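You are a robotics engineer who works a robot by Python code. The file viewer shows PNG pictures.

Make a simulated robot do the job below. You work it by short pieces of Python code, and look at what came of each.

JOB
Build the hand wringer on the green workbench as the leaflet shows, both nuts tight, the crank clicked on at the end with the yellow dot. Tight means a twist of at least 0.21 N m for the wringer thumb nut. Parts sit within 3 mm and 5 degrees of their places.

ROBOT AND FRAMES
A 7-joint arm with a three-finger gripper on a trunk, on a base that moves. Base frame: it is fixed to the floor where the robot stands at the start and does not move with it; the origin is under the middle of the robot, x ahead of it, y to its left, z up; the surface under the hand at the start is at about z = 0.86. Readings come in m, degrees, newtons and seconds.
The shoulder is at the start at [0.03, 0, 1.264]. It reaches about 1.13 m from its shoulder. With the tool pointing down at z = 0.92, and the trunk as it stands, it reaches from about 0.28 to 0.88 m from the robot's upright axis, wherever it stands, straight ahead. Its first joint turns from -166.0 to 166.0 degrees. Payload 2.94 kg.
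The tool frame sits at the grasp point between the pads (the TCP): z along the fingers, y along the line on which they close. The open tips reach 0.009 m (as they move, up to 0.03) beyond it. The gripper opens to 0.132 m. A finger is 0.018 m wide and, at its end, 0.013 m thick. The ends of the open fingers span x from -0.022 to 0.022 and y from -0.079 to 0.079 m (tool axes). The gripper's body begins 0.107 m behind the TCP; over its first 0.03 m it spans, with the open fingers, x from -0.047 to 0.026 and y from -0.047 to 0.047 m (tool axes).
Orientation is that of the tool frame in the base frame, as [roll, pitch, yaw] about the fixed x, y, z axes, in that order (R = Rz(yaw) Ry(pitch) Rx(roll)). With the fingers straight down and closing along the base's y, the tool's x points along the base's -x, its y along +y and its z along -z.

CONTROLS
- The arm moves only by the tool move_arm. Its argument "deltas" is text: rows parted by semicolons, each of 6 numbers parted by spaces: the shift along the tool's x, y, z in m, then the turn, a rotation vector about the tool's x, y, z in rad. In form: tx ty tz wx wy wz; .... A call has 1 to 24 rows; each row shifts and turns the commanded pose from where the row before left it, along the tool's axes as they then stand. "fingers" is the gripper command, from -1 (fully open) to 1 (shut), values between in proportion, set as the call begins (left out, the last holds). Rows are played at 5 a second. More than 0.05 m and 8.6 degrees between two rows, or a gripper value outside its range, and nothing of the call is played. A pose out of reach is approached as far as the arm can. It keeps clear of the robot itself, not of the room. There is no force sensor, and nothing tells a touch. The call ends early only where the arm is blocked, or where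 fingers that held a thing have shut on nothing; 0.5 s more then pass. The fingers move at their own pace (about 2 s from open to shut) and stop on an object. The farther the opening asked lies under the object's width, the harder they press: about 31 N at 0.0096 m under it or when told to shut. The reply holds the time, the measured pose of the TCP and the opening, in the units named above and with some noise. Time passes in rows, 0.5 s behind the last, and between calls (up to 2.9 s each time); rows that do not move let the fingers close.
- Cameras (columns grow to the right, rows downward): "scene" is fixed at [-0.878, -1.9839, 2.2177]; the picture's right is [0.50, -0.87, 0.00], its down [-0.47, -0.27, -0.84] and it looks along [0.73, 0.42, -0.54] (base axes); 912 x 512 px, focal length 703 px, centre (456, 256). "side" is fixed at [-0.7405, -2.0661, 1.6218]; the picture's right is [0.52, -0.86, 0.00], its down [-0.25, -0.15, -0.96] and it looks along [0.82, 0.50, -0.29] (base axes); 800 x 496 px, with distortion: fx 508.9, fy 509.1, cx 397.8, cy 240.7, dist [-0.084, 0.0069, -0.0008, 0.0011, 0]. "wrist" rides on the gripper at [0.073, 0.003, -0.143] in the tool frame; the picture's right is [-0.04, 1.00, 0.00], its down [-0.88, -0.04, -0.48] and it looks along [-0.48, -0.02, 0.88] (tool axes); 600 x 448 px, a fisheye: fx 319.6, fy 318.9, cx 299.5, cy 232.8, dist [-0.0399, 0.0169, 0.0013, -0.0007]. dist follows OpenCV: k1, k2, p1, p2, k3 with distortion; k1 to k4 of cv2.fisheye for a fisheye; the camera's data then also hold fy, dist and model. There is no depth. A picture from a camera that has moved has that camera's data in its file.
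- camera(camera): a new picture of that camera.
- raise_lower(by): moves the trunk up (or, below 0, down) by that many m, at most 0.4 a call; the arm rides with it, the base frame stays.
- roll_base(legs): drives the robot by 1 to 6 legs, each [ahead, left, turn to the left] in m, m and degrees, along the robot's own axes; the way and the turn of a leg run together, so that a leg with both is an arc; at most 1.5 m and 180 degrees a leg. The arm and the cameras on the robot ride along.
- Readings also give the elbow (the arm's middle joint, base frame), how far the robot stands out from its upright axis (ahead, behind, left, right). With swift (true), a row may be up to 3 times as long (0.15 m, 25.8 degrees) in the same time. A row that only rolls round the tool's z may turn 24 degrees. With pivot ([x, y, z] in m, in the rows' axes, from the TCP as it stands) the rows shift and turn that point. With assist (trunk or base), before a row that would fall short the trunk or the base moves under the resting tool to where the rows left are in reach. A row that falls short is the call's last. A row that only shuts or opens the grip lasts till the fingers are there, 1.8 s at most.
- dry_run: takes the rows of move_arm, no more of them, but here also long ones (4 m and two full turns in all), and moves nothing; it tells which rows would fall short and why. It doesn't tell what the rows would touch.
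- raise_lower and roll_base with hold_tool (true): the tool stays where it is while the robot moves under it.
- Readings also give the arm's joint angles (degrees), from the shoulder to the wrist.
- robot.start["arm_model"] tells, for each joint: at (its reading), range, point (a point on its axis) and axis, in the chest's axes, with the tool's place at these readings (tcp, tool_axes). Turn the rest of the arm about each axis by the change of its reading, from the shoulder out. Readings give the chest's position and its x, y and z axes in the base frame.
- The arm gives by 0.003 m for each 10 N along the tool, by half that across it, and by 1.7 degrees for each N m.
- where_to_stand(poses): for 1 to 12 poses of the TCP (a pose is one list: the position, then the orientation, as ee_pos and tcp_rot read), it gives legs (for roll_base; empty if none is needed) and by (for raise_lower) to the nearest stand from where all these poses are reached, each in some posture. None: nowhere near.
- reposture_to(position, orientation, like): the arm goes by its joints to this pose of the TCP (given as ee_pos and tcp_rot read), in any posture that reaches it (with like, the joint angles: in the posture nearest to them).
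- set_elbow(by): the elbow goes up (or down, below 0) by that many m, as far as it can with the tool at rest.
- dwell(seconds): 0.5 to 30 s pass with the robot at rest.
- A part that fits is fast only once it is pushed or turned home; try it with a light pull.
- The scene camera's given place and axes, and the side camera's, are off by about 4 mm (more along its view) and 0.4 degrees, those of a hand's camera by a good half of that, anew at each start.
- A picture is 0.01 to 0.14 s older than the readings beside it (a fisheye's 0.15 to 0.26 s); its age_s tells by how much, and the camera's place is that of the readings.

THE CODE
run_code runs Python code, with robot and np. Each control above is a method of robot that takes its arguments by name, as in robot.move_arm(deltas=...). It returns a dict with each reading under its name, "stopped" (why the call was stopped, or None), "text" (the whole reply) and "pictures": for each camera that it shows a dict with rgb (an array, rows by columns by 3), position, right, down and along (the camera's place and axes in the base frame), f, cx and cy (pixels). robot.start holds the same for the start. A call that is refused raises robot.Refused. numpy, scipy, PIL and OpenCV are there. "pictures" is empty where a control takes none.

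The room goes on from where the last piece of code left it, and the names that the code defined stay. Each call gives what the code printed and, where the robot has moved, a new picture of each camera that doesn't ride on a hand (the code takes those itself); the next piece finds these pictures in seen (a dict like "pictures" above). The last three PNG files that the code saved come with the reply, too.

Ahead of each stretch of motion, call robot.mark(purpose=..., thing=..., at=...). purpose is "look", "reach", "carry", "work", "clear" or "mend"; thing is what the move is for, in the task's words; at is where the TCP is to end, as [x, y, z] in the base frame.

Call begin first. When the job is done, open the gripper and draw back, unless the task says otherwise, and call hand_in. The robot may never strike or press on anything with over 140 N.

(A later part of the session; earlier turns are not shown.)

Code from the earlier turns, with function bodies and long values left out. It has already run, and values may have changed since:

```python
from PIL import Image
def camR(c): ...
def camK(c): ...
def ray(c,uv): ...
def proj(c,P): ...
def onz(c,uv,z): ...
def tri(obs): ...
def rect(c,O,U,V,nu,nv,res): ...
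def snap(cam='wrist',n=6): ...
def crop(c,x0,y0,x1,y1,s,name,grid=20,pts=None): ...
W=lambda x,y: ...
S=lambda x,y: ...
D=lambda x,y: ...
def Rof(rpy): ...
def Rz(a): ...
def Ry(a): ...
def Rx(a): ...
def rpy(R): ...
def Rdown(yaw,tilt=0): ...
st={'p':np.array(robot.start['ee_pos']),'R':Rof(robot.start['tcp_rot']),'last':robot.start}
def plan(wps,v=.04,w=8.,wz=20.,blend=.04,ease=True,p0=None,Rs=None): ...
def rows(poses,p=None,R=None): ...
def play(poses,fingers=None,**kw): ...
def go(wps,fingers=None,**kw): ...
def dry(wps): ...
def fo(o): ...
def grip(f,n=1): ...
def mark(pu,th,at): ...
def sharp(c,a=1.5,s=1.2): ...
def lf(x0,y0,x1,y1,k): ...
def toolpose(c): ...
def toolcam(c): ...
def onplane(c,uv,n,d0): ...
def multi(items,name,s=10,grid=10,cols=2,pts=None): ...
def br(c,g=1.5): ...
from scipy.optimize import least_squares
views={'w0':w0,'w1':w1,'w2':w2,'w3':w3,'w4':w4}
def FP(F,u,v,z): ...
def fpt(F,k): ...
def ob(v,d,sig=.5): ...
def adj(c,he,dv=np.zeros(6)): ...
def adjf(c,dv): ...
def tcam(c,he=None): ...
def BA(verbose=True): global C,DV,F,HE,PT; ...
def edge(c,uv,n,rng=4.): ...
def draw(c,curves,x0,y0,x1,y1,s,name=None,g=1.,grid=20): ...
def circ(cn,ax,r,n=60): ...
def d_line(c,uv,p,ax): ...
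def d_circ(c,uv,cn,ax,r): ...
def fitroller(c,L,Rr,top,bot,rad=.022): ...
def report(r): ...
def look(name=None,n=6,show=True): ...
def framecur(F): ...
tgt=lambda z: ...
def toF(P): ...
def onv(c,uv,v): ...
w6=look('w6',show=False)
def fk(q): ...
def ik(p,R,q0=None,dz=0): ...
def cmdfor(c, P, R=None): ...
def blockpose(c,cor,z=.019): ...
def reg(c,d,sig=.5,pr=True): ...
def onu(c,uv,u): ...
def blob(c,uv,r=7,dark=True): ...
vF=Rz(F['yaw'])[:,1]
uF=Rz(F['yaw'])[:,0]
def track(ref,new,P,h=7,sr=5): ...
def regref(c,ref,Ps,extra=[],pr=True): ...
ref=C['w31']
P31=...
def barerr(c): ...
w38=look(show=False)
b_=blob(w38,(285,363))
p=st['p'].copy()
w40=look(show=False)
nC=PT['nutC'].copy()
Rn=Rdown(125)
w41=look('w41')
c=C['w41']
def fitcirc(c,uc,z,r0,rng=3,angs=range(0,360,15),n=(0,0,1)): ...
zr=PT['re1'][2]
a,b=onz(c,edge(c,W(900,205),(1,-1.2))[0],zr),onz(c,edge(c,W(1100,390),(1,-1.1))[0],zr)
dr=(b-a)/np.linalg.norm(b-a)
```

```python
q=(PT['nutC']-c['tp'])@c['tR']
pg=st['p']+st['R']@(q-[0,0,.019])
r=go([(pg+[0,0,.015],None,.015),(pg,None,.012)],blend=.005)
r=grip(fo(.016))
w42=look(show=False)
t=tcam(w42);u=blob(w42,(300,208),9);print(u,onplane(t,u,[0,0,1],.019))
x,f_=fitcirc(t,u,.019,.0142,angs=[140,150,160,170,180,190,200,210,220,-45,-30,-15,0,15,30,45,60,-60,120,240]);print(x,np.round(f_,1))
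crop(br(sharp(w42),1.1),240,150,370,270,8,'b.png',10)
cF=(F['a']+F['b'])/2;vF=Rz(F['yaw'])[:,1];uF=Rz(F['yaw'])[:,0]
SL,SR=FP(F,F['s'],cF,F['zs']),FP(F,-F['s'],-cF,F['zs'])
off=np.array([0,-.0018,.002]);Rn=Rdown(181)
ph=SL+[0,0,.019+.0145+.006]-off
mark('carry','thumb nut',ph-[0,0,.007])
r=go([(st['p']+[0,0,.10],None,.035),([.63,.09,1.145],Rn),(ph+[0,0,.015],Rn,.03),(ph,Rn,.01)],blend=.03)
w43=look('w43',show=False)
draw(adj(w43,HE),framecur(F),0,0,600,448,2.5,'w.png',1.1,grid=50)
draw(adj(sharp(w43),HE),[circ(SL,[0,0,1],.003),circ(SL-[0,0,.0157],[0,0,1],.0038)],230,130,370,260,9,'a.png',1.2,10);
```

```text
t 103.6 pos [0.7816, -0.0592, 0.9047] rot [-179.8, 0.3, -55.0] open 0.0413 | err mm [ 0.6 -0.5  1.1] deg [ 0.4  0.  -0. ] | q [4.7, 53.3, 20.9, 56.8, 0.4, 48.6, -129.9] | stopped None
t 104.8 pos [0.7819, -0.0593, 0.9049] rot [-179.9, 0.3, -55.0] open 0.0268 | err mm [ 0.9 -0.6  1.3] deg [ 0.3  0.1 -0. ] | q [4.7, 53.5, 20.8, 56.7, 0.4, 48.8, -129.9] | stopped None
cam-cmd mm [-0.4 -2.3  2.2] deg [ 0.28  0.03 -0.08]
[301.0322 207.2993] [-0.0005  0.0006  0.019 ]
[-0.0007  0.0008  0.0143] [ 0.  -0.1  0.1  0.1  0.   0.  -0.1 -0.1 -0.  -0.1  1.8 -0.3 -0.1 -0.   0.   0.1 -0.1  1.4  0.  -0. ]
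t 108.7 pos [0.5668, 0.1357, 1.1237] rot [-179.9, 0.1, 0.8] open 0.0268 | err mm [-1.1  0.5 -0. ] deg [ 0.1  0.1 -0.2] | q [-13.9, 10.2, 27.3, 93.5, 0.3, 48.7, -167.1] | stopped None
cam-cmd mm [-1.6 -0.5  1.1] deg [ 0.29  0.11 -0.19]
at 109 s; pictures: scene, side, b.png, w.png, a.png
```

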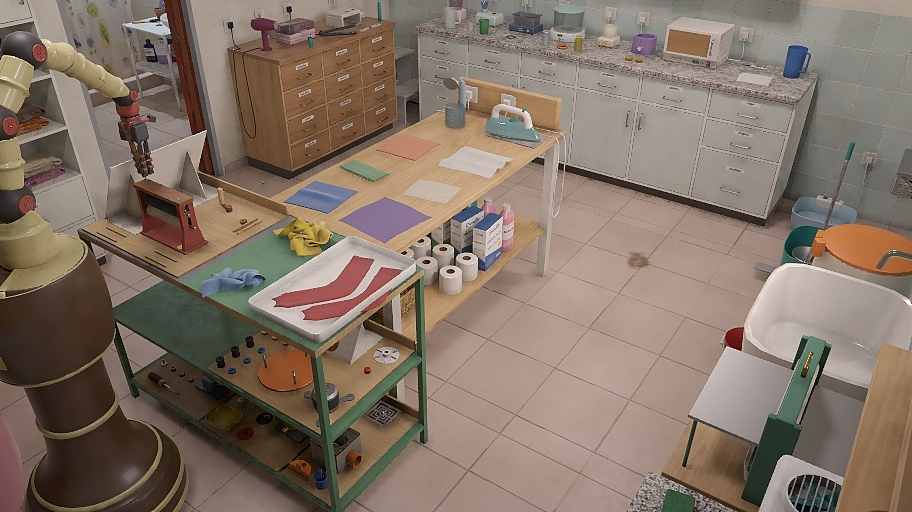

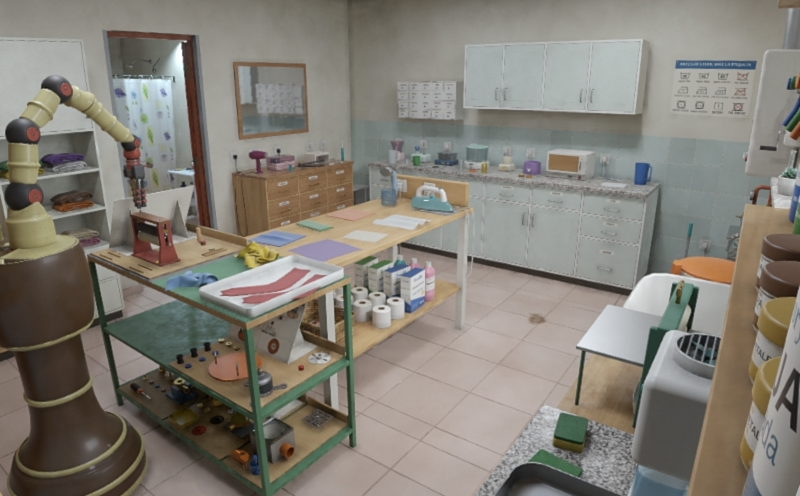

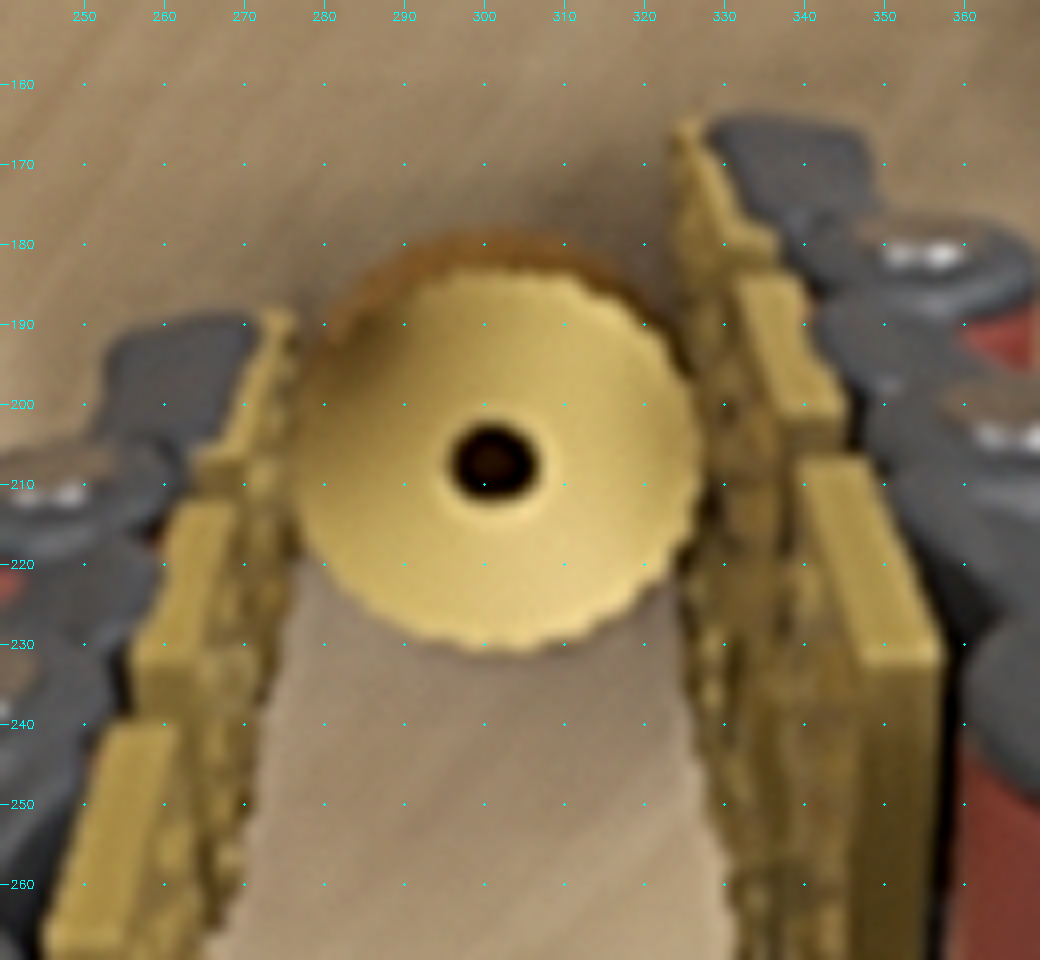

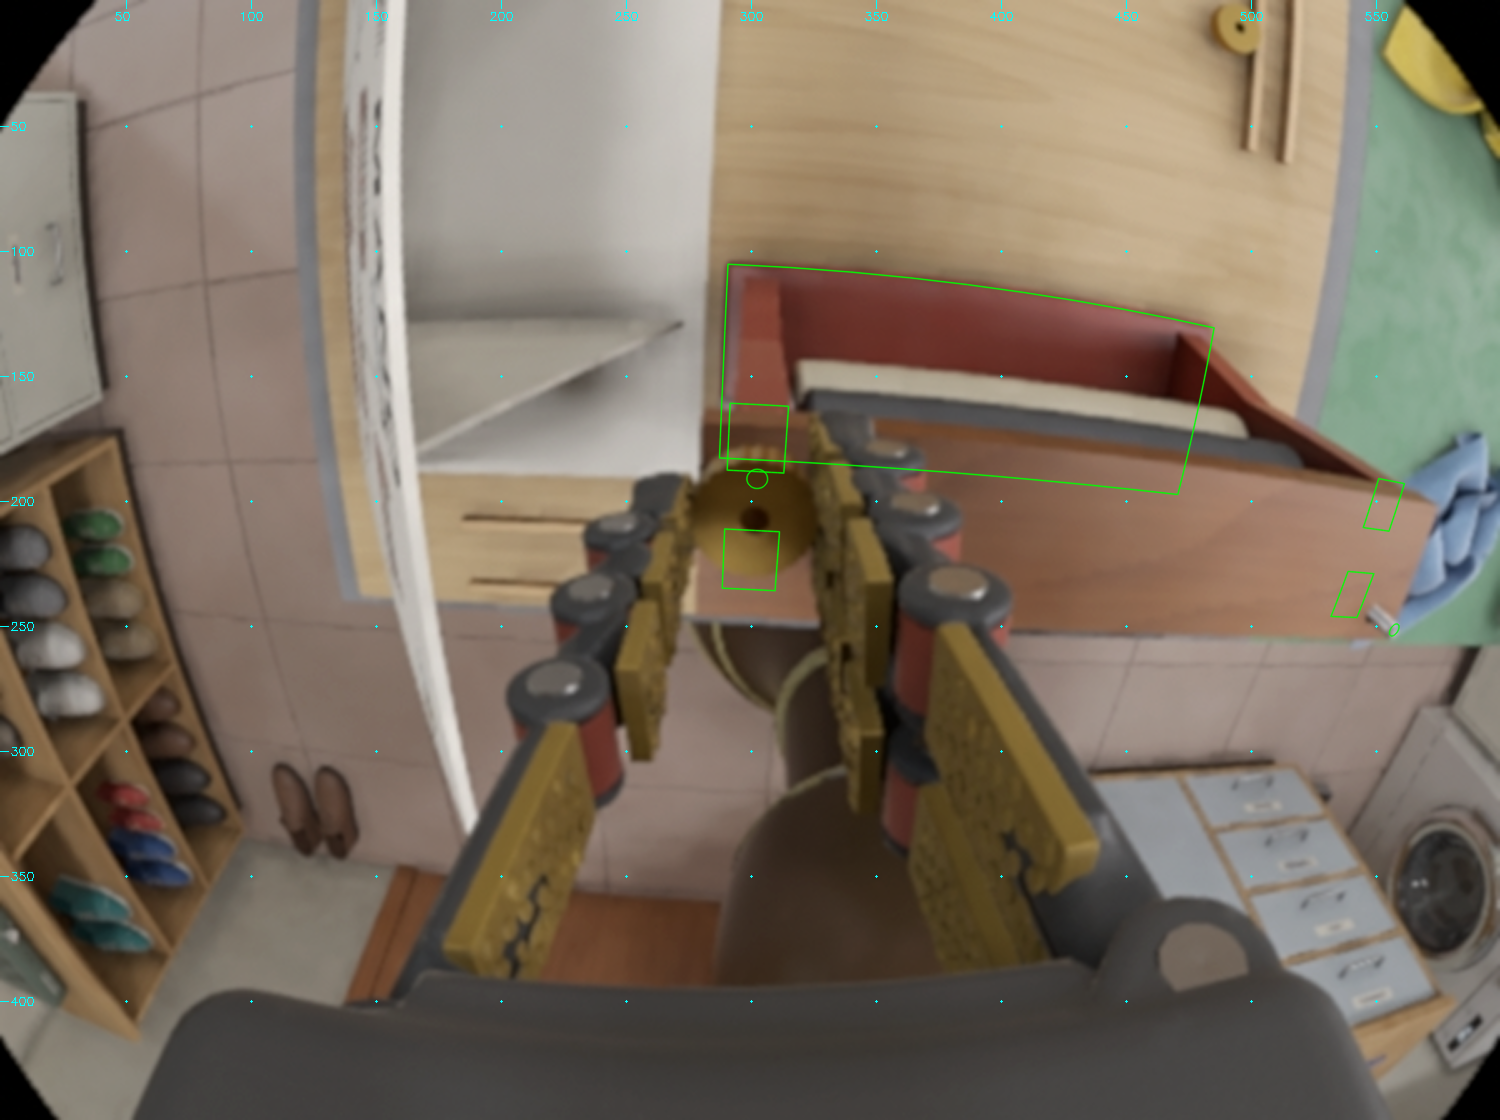

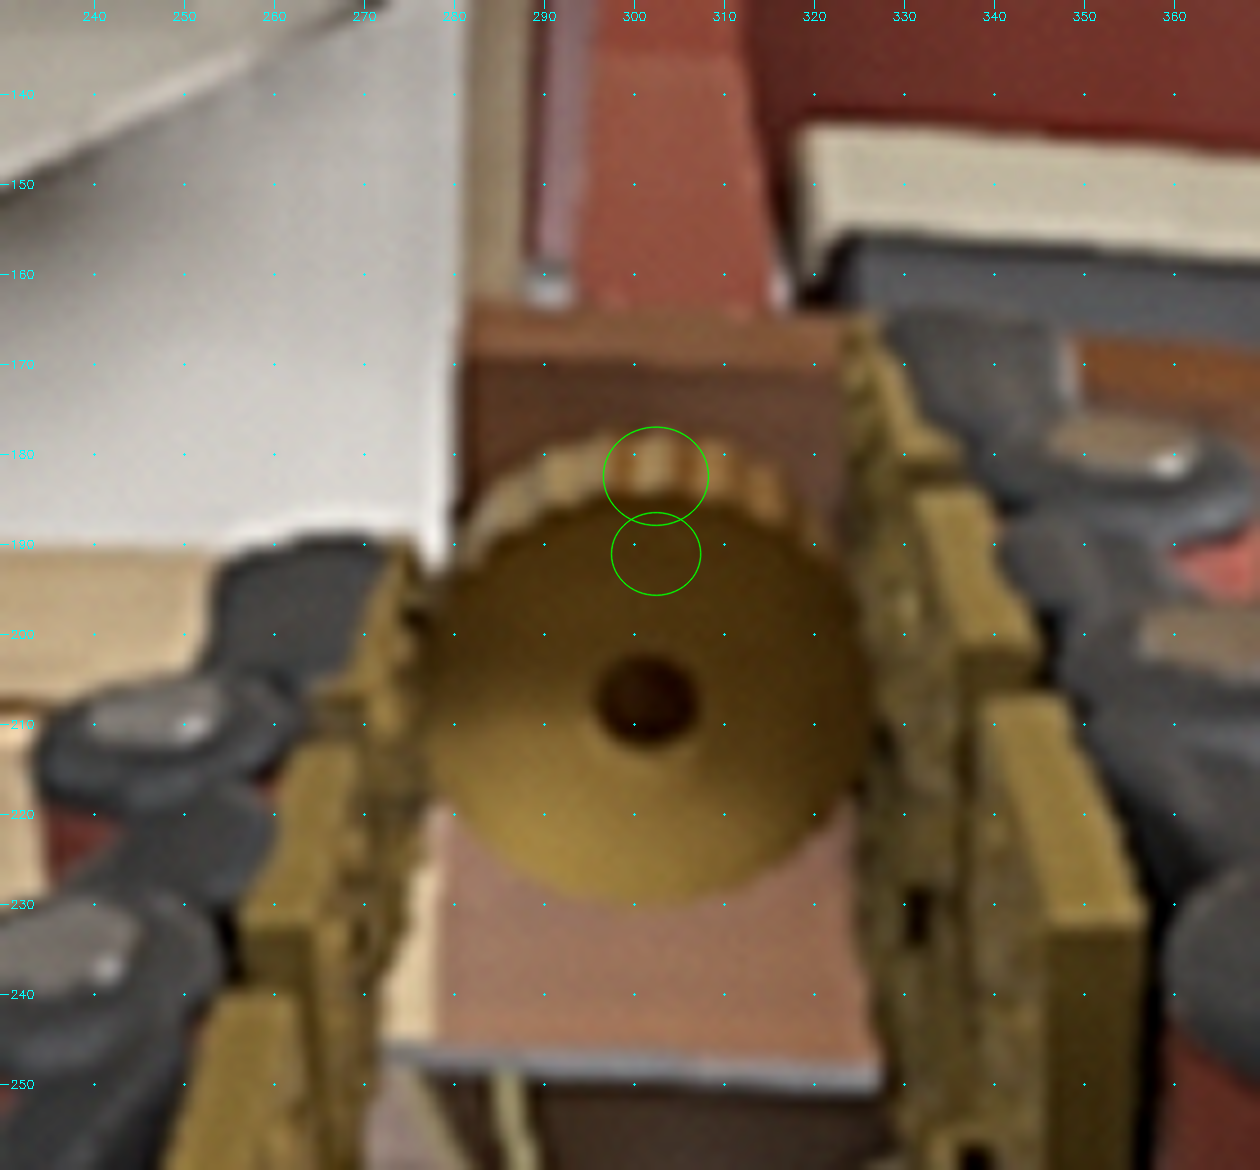

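```python
multi([(br(sharp(w40),1.2),265,350,355,385),(br(sharp(w40),1.2),290,0,380,35),(br(sharp(w43),1.2),510,230,600,265)],'a.png',14,10,1)
crop(w40,0,0,600,448,2.5,'w.png',50)
```

```text
at 109 s; pictures: a.png, w.png
```

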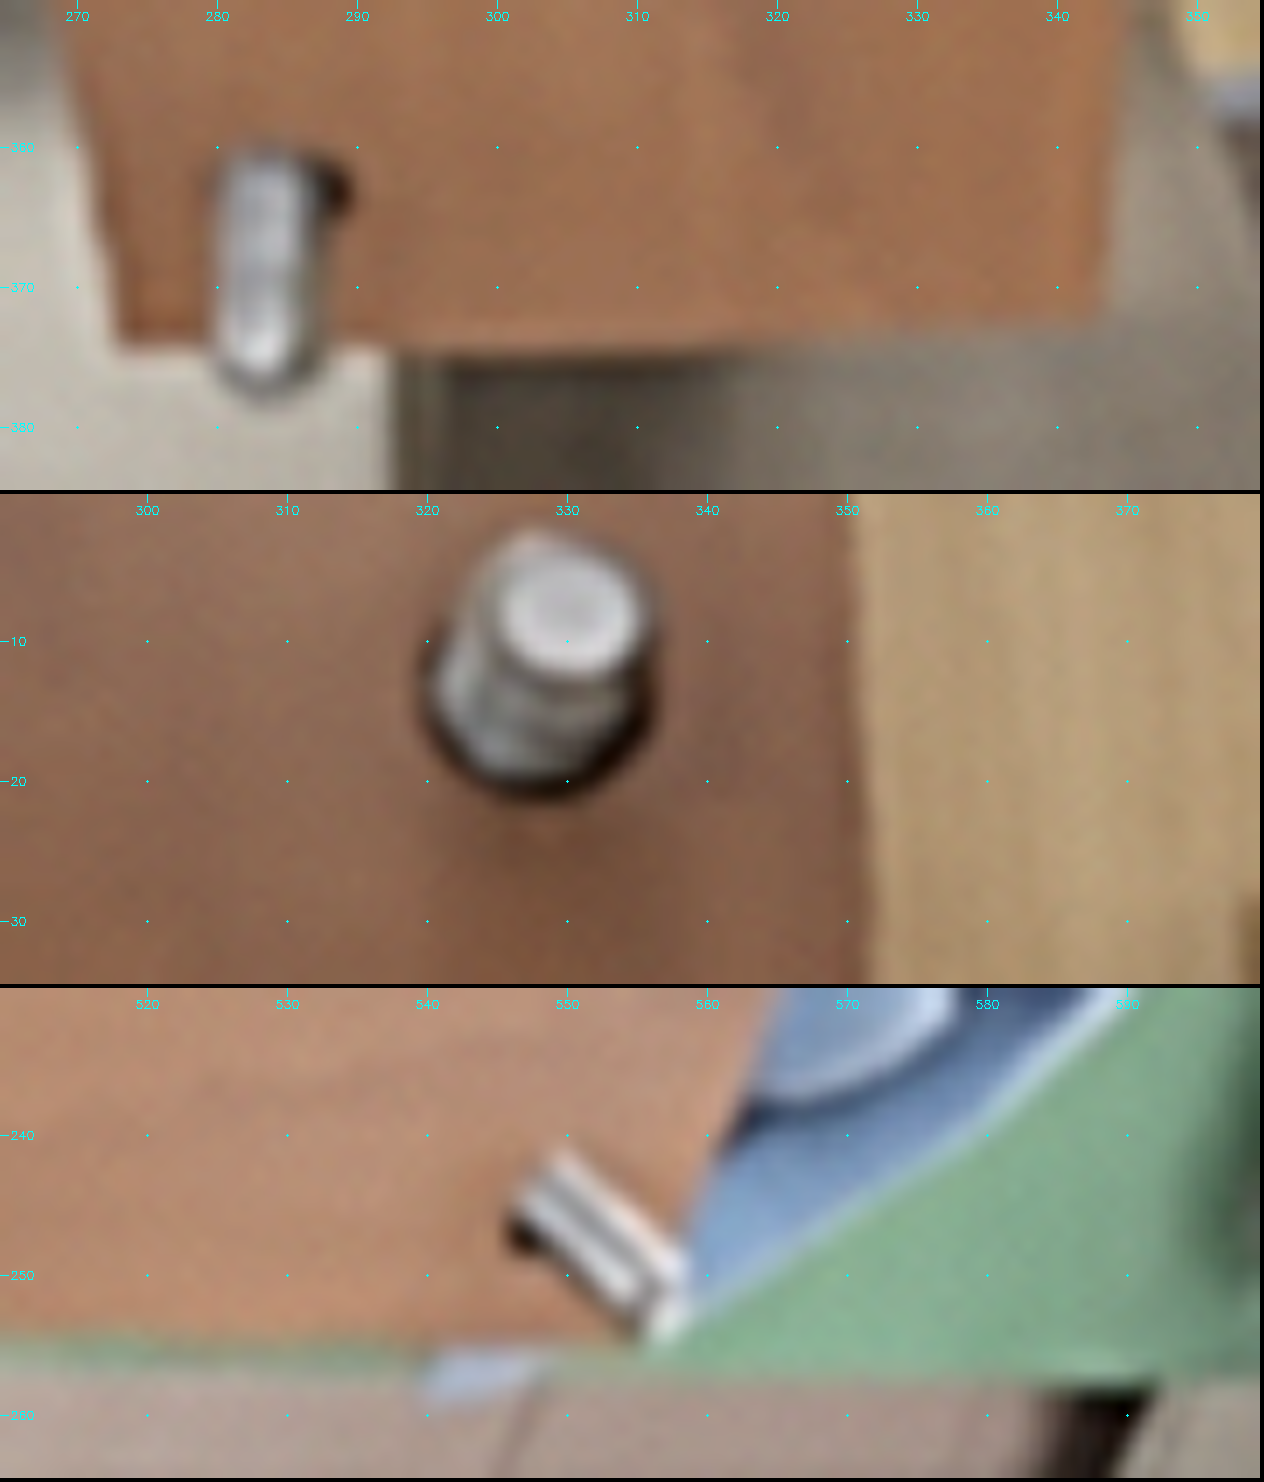

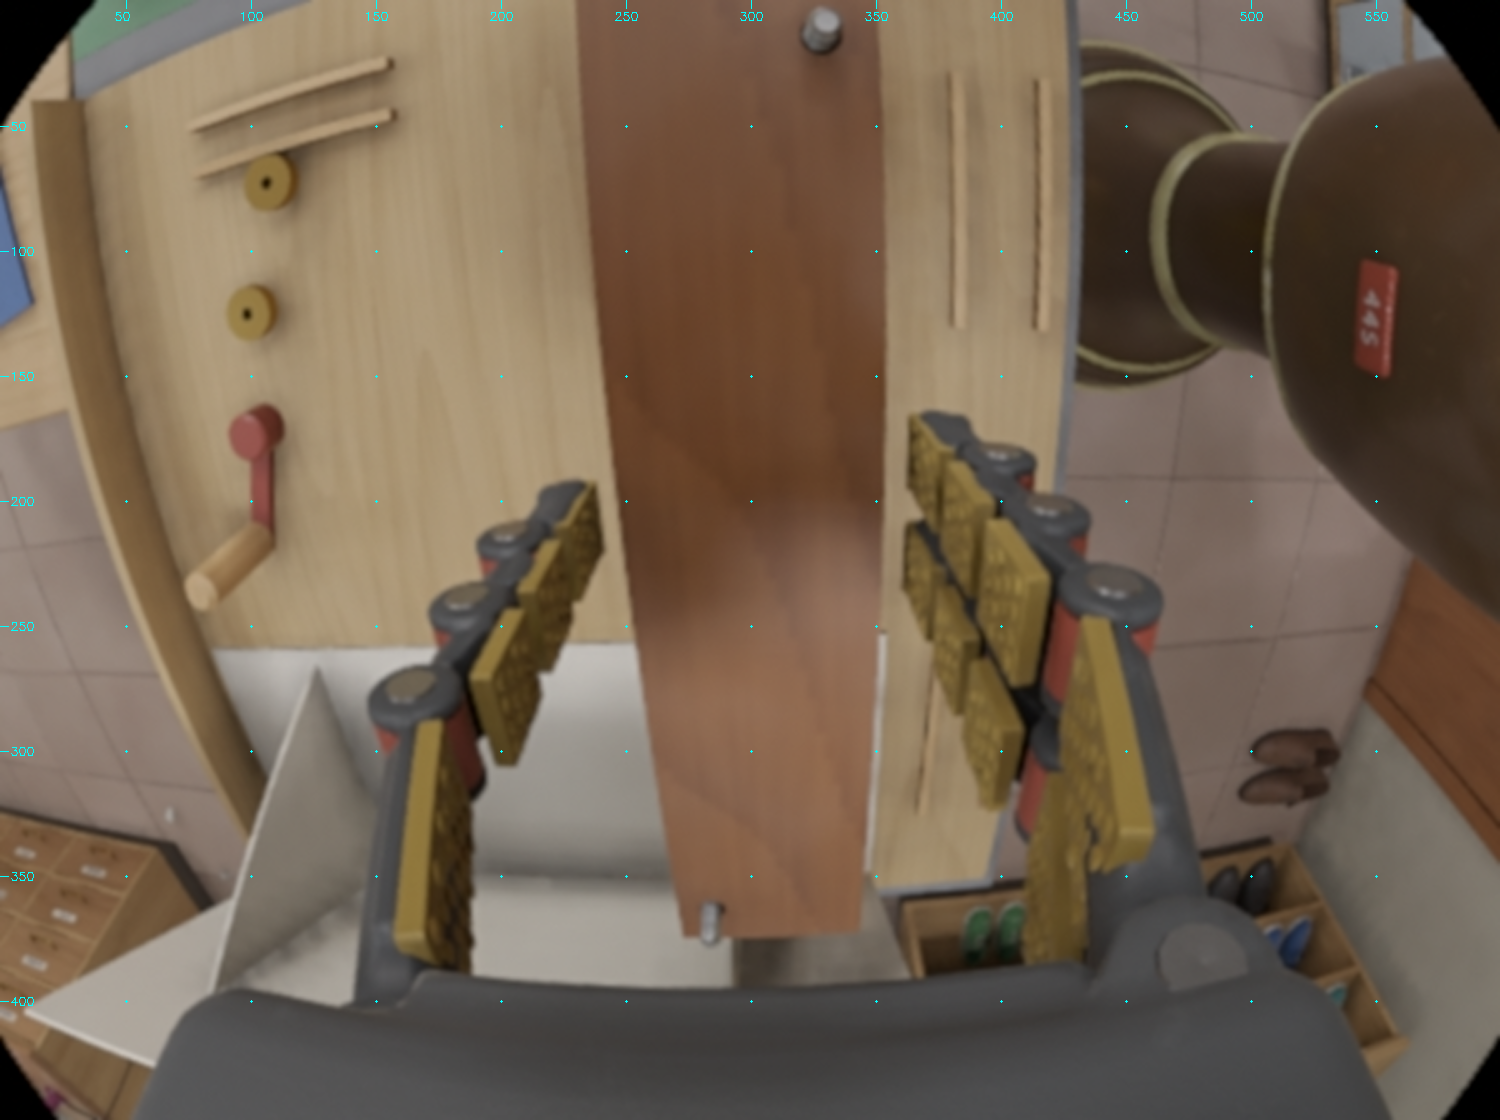

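```python
views['w40']=w40
ob('w40',{'s,c,zs':(283.5,375.5),'-s,-c,zs':(330.2,8),'bL1':(272.8,374.7),'bL2':(343.5,372.3),'nutA':blob(w40,W(266,183),5),'nutC':blob(w40,W(247,314),5),'hub':W(248,437),'handle':W(201,592)})
ob('w43',{'bL1':(280.3,169),'bL2':(277.5,245.4),'-s,-c,zs':(557.5,252),'nutA':blob(w43,W(1239,27),4)});ob('w43',{'bw,bl,zb':W(729,265),'bw,-bl,zb':W(1213,328)},1.)
BA(False)
cF=(F['a']+F['b'])/2;vF=Rz(F['yaw'])[:,1];uF=Rz(F['yaw'])[:,0]
SL,SR=FP(F,F['s'],cF,F['zs']),FP(F,-F['s'],-cF,F['zs'])
c=C['w43'];print(DV['w43'],DV['w40'],toF(PT['bL1']),toF(PT['bL2']))
print('cheek',onu(c,edge(c,(294,156),(1,0),2)[0],F['w']),onu(c,edge(c,(314.3,156),(1,0),2)[0],F['w']))
nq=onplane(tcam(c),blob(w43,(301,207),9),[0,0,1],.019);print(nq)
def nuterr(c,S_): 
    e=c['tp']+c['tR']@(nq+[0,0,.0145])-S_;print('nut bottom - stud tip mm',np.round(e*1e3,2),'tool z',c['tR'][:,2]);return e
e=nuterr(c,SL)
```

```text
{'cx': (0.5411, 0.24), 'cy': (0.02, 0.24), 'yaw': (-4.6129, 0.08), 'zt': (1.0585, 1.54), 'a': (0.1071, 0.2), 'b': (0.1229, 0.23), 'w': (0.0286, 0.09), 'm': (0.0091, 0.1), 's': (0.0177, 0.14), 'zs': (1.0862, 1.54), 'bl': (0.1303, 0.42), 'bw': (0.0496, 0.35), 'zb': (0.8848, 1.81)}
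HE [-1.6272  0.1419  1.0582  0.2048 -0.0843 -0.0191] [0.2895 0.2747 1.5362 0.0377 0.0472 0.0717]
  resid w6 bw,bl,zb [-1.071  -0.0102]
  resid w6 bw,-bl,zb [-0.3228 -1.361 ]
  resid w7 m,-b,zt [-1.5363  0.0645]
  resid w7 -s,-c,zs [ 1.2167 -0.2809]
  resid w11 bw,-bl,zb [-0.8766  1.527 ]
  resid w23 w,-a,zt [0.2299 1.2515]
[ 0.4914  0.2558  0.0732 -0.0024 -0.0335  0.0019] [ 0.268   0.717  -0.4066  0.0143  0.0422  0.0458] [0.028  0.1299 1.0745] [-0.0288  0.1306  1.0737]
cheek [0.0286 0.1225 1.0435] [0.0286 0.1065 1.0401]
[-0.0004  0.001   0.019 ]
nut bottom - stud tip mm [-1.47  0.9   5.21] tool z [-0.0013  0.005  -1.    ]
at 109 s; pictures: none, as the robot has not moved
```

```python
print('R hole',onv(C['w43'],(548,244.7),-cF),'L hole',onv(C['w40'],(285.1,362.9),cF))
print('post edge',proj(C['w43'],FP(F,F['w'],cF,F['zt'])),edge(w43,(303,163.5),(0,1),2)[0],edge(w43,(303,169.5),(0,1),2)[0])
print([onu(C['w43'],edge(w43,u,(0,1),2)[0],.0285) for u in ((303,163.5),(303,169.5))])
cur=[[FP(F,F['w'],-F['a'],1.0),FP(F,F['w'],-F['a'],F['zt']),FP(F,F['w'],-F['b'],F['zt']),FP(F,F['w'],-F['b'],1.0)]]
a=draw(sharp(C['w43']),cur,490,160,590,215,12,None,1.4,10);b=draw(sharp(C['w43']),[],490,160,590,215,12,None,1.4,10)
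Image.fromarray(np.vstack([a,b])).save('a.png')
sd=adjf(snap('side',12),DV['d']);sc=adjf(snap('scene',12),DV['s'])
cur=[[FP(F,u*.0285,v*.130,z) for u,v in [(1,1),(1,-1),(-1,-1),(-1,1),(1,1)]] for z in (1.0705,)]
a=draw(sharp(sd),cur,122,200,182,250,12,None,1.2,10);b=draw(sc,cur,130,172,200,230,12,None,1.2,10)
Image.fromarray(a).save('b.png');Image.fromarray(b).save('c.png')
```

```text
R hole [-0.0187 -0.115   1.0713] L hole [0.0171 0.115  1.0734]
post edge [303.9254 162.1307] [303.     163.6865] [303.     169.8971]
[array([0.0285, 0.1157, 1.0622]), array([0.0285, 0.1157, 1.0763])]
at 109 s; pictures: a.png, b.png, c.png
```

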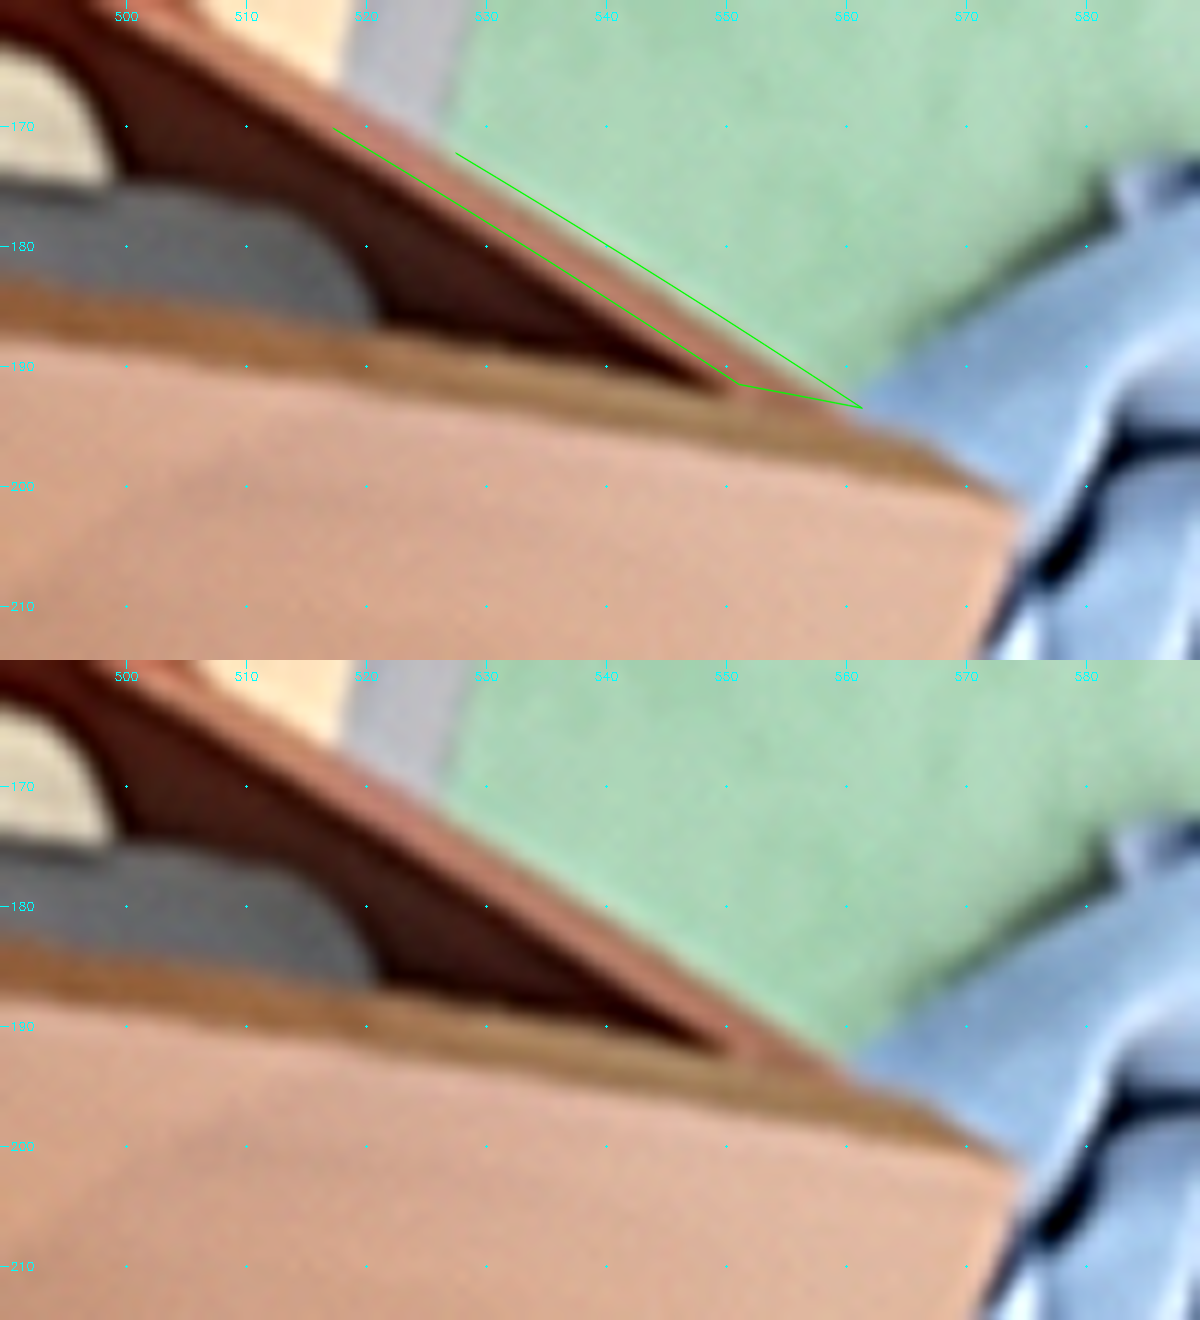

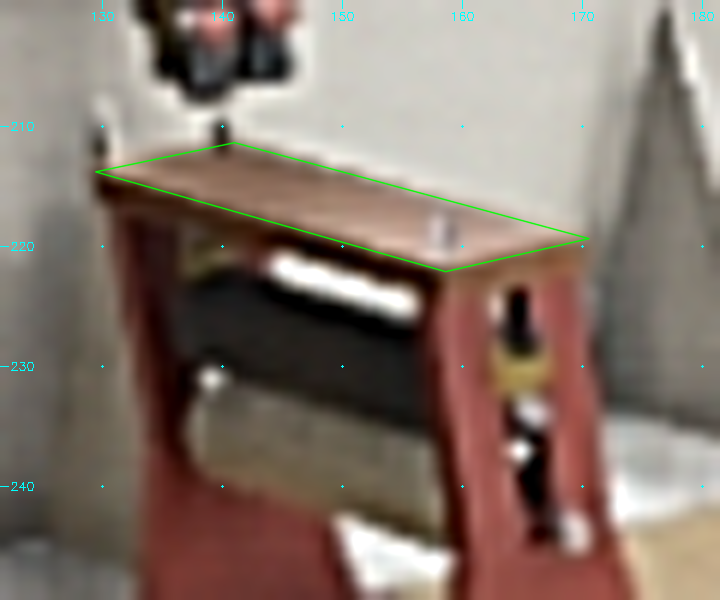

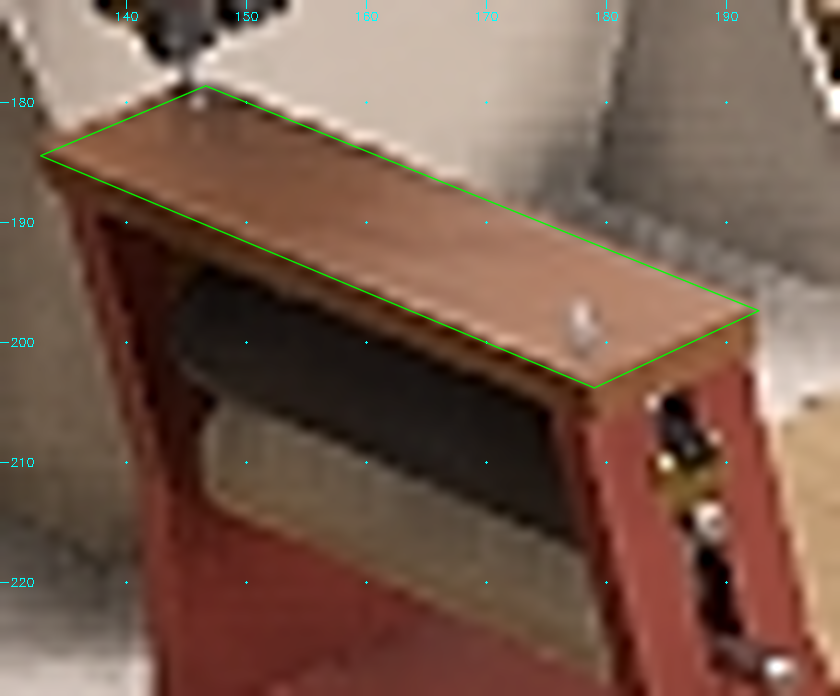

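```python
p=st['p']+[.0014,-.0012,0]
r=go([(p-[0,0,.002],None,.002),(p-[0,0,.0085],None,.002)],blend=0)
w44=look(show=False)
ref2=C['w43']
P43=[PT['bL1'],PT['bL2'],onz(ref2,(553,248),1.08),onz(ref2,(574,201),1.0725),PT['nutA'],fpt(F,'bw,bl,zb'),fpt(F,'bw,-bl,zb')]+[onz(ref2,W(x_,y_),z) for x_,y_,z in [(1250,148,.88),(1288,158,.88),(680,324,.877),(467,517,.876),(474,580,.876),(315,810,.03),(203,283,0),(800,362,.975),(355,595,.87)]]
c=regref(w44,ref2,P43);e=nuterr(c,SL);print(blob(w44,(301,207),9))
draw(adj(sharp(w44),HE),[],230,130,370,270,8,'a.png',1.2,10);
crop(snap('side',10),120,190,180,240,14,'s.png',10)
```

```text
t 110.3 pos [0.5677, 0.1344, 1.1185] rot [-179.8, 0.2, 0.8] open 0.0268 | err mm [-1.6  0.4  3.3] deg [ 0.2  0.2 -0.2] | q [-13.7, 11.9, 25.6, 94.6, 0.4, 47.9, -167.5] | stopped None
cam-cmd mm [-1.  -1.3  3.4] deg [ 0.24  0.3  -0.17]
n 14 reg [-0.12  0.11  0.16  0.09 -0.06 -0.05] res [ 0.  -0.1 -0.2 -0.   1.   1.3  0.2 -0.4 -0.1 -0.  -0.1 -0.1 -0.2 -0.1  0.8  0.2 -0.2 -0.2 -0.1 -0.1  0.   0.2 -0.1 -0.2 -0.2  0.3  0.3  0.2] real-cmd [-1.1 -1.2  3.5]
nut bottom - stud tip mm [-0.23 -1.25 -0.96] tool z [-0.004   0.0058 -1.    ]
[301.6643 206.9621]
at 110 s; pictures: scene, side, a.png, s.png
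```

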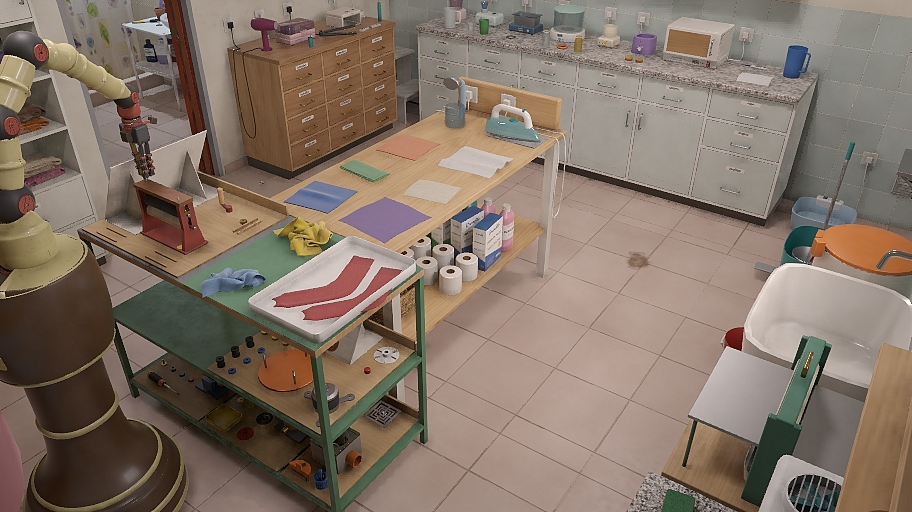

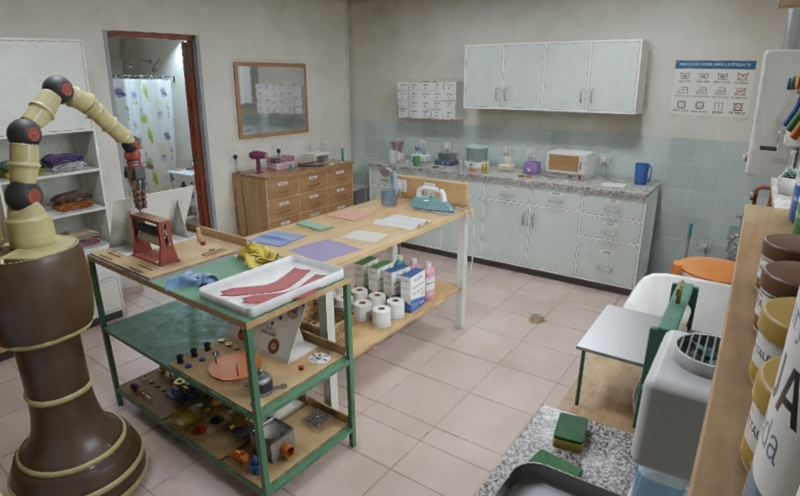

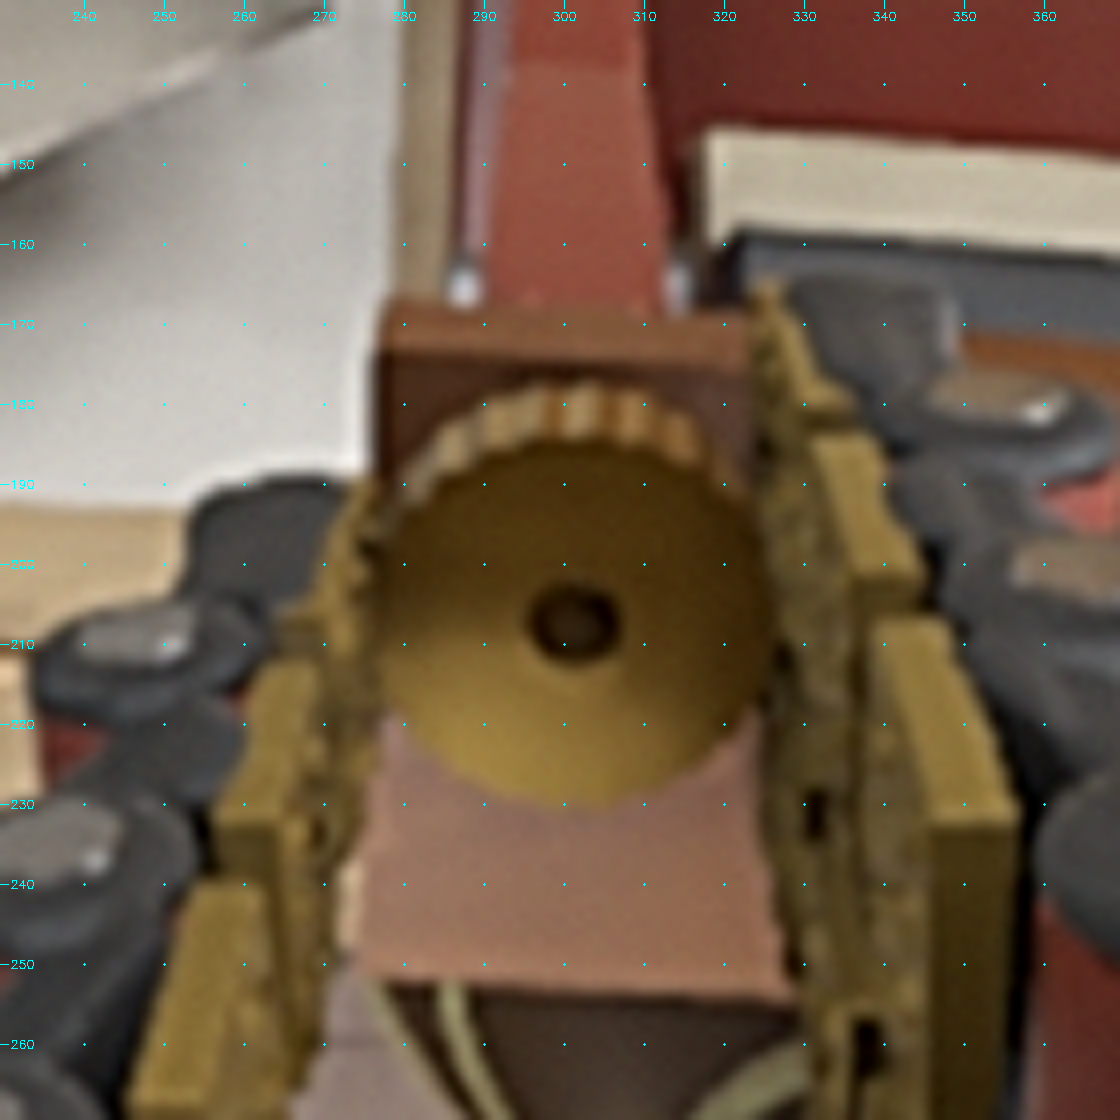

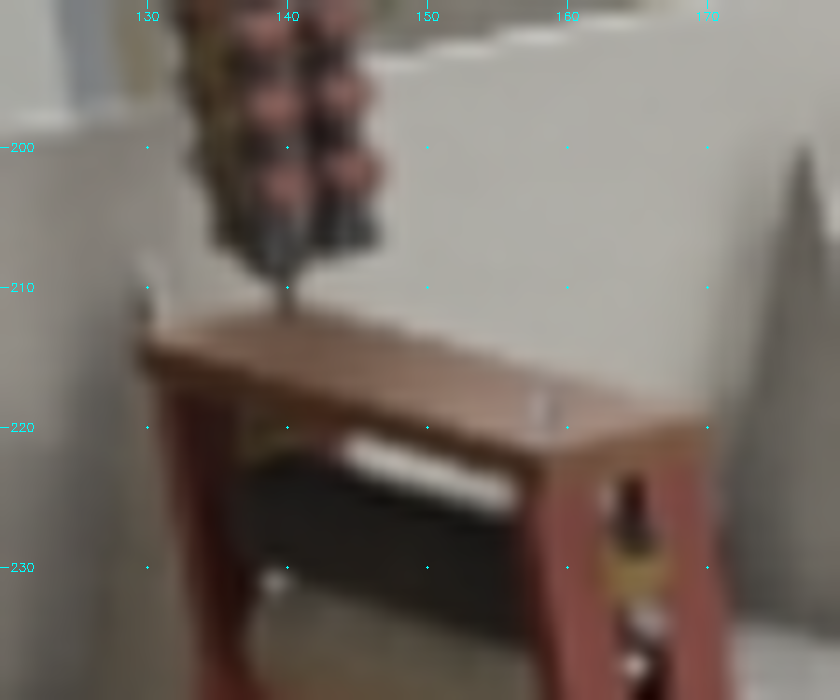

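```python
ecc=np.array([-.0003,.0008,0])
def twist(deg,dz=0,step=23.9,e=ecc,shift=(0,0,0),ease=True):
    n=int(np.ceil(abs(deg)/step+(.9 if ease else 0)));w=np.ones(n)
    if ease and n>2: w[0]=w[-1]=.55
    s=np.cumsum(w)/w.sum();c0=st['p']+st['R']@e;o=[]
    for k in s:
        R=st['R']@Rz(deg*k);o.append((c0-R@e+np.array([0,0,dz*k])+np.array(shift)*min(1,k*4),R))
    return o
mark('work','thumb nut',st['p'])
try:
    r=play(twist(335,-.0018,17,shift=(0,.0007,0)))
except robot.Refused as ex:
    print('refused',ex)
```

```text
t 115.1 pos [0.5671, 0.1335, 1.1135] rot [-179.6, 0.4, 25.6] open 0.0268 | err mm [-1.9 -1.2  0.1] deg [ 0.2  0.5 -0.4] | q [-13.6, 11.6, 26.7, 93.9, 0.5, 47.9, 167.8] | stopped None
at 115 s; pictures: scene, side
```

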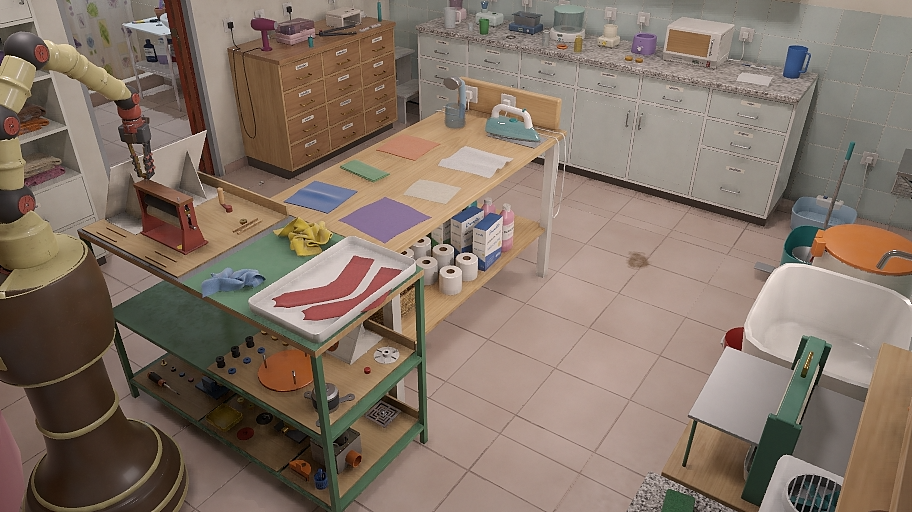

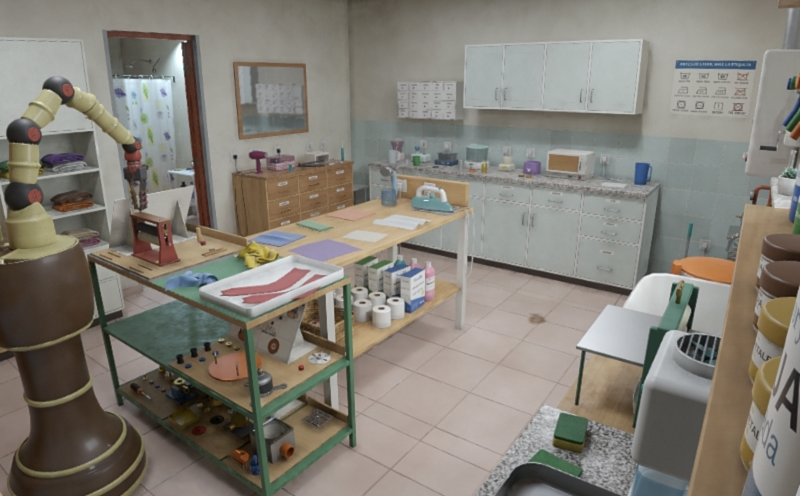

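```python
w45=look(show=False)
c=regref(w45,ref2,P43);e=nuterr(c,SL);print(blob(w45,(301,207),9))
draw(adj(sharp(w45),HE),[],230,130,370,270,8,'a.png',1.2,10);
crop(snap('side',10),120,190,180,240,14,'s.png',10)
```

```text
cam-cmd mm [ 0.2 -2.4  1. ] deg [ 0.28  0.45 -0.44]
n 11 reg [-0.84  0.71  0.69  0.14  0.04  0.29] res [ 0.1  0.2  0.1  0.   0.7 -0.2 -0.2 -0.3 -0.1  0.  -0.  -0.  -0.2  0.3  0.   0.5 -0.1 -0.6 -0.2 -0.1  0.3  0.1] real-cmd [-0.6 -1.7  1.6]
nut bottom - stud tip mm [ 0.19 -1.   -4.63] tool z [-0.0085  0.0074 -0.9999]
[301.3714 207.3635]
at 115 s; pictures: a.png, s.png
```

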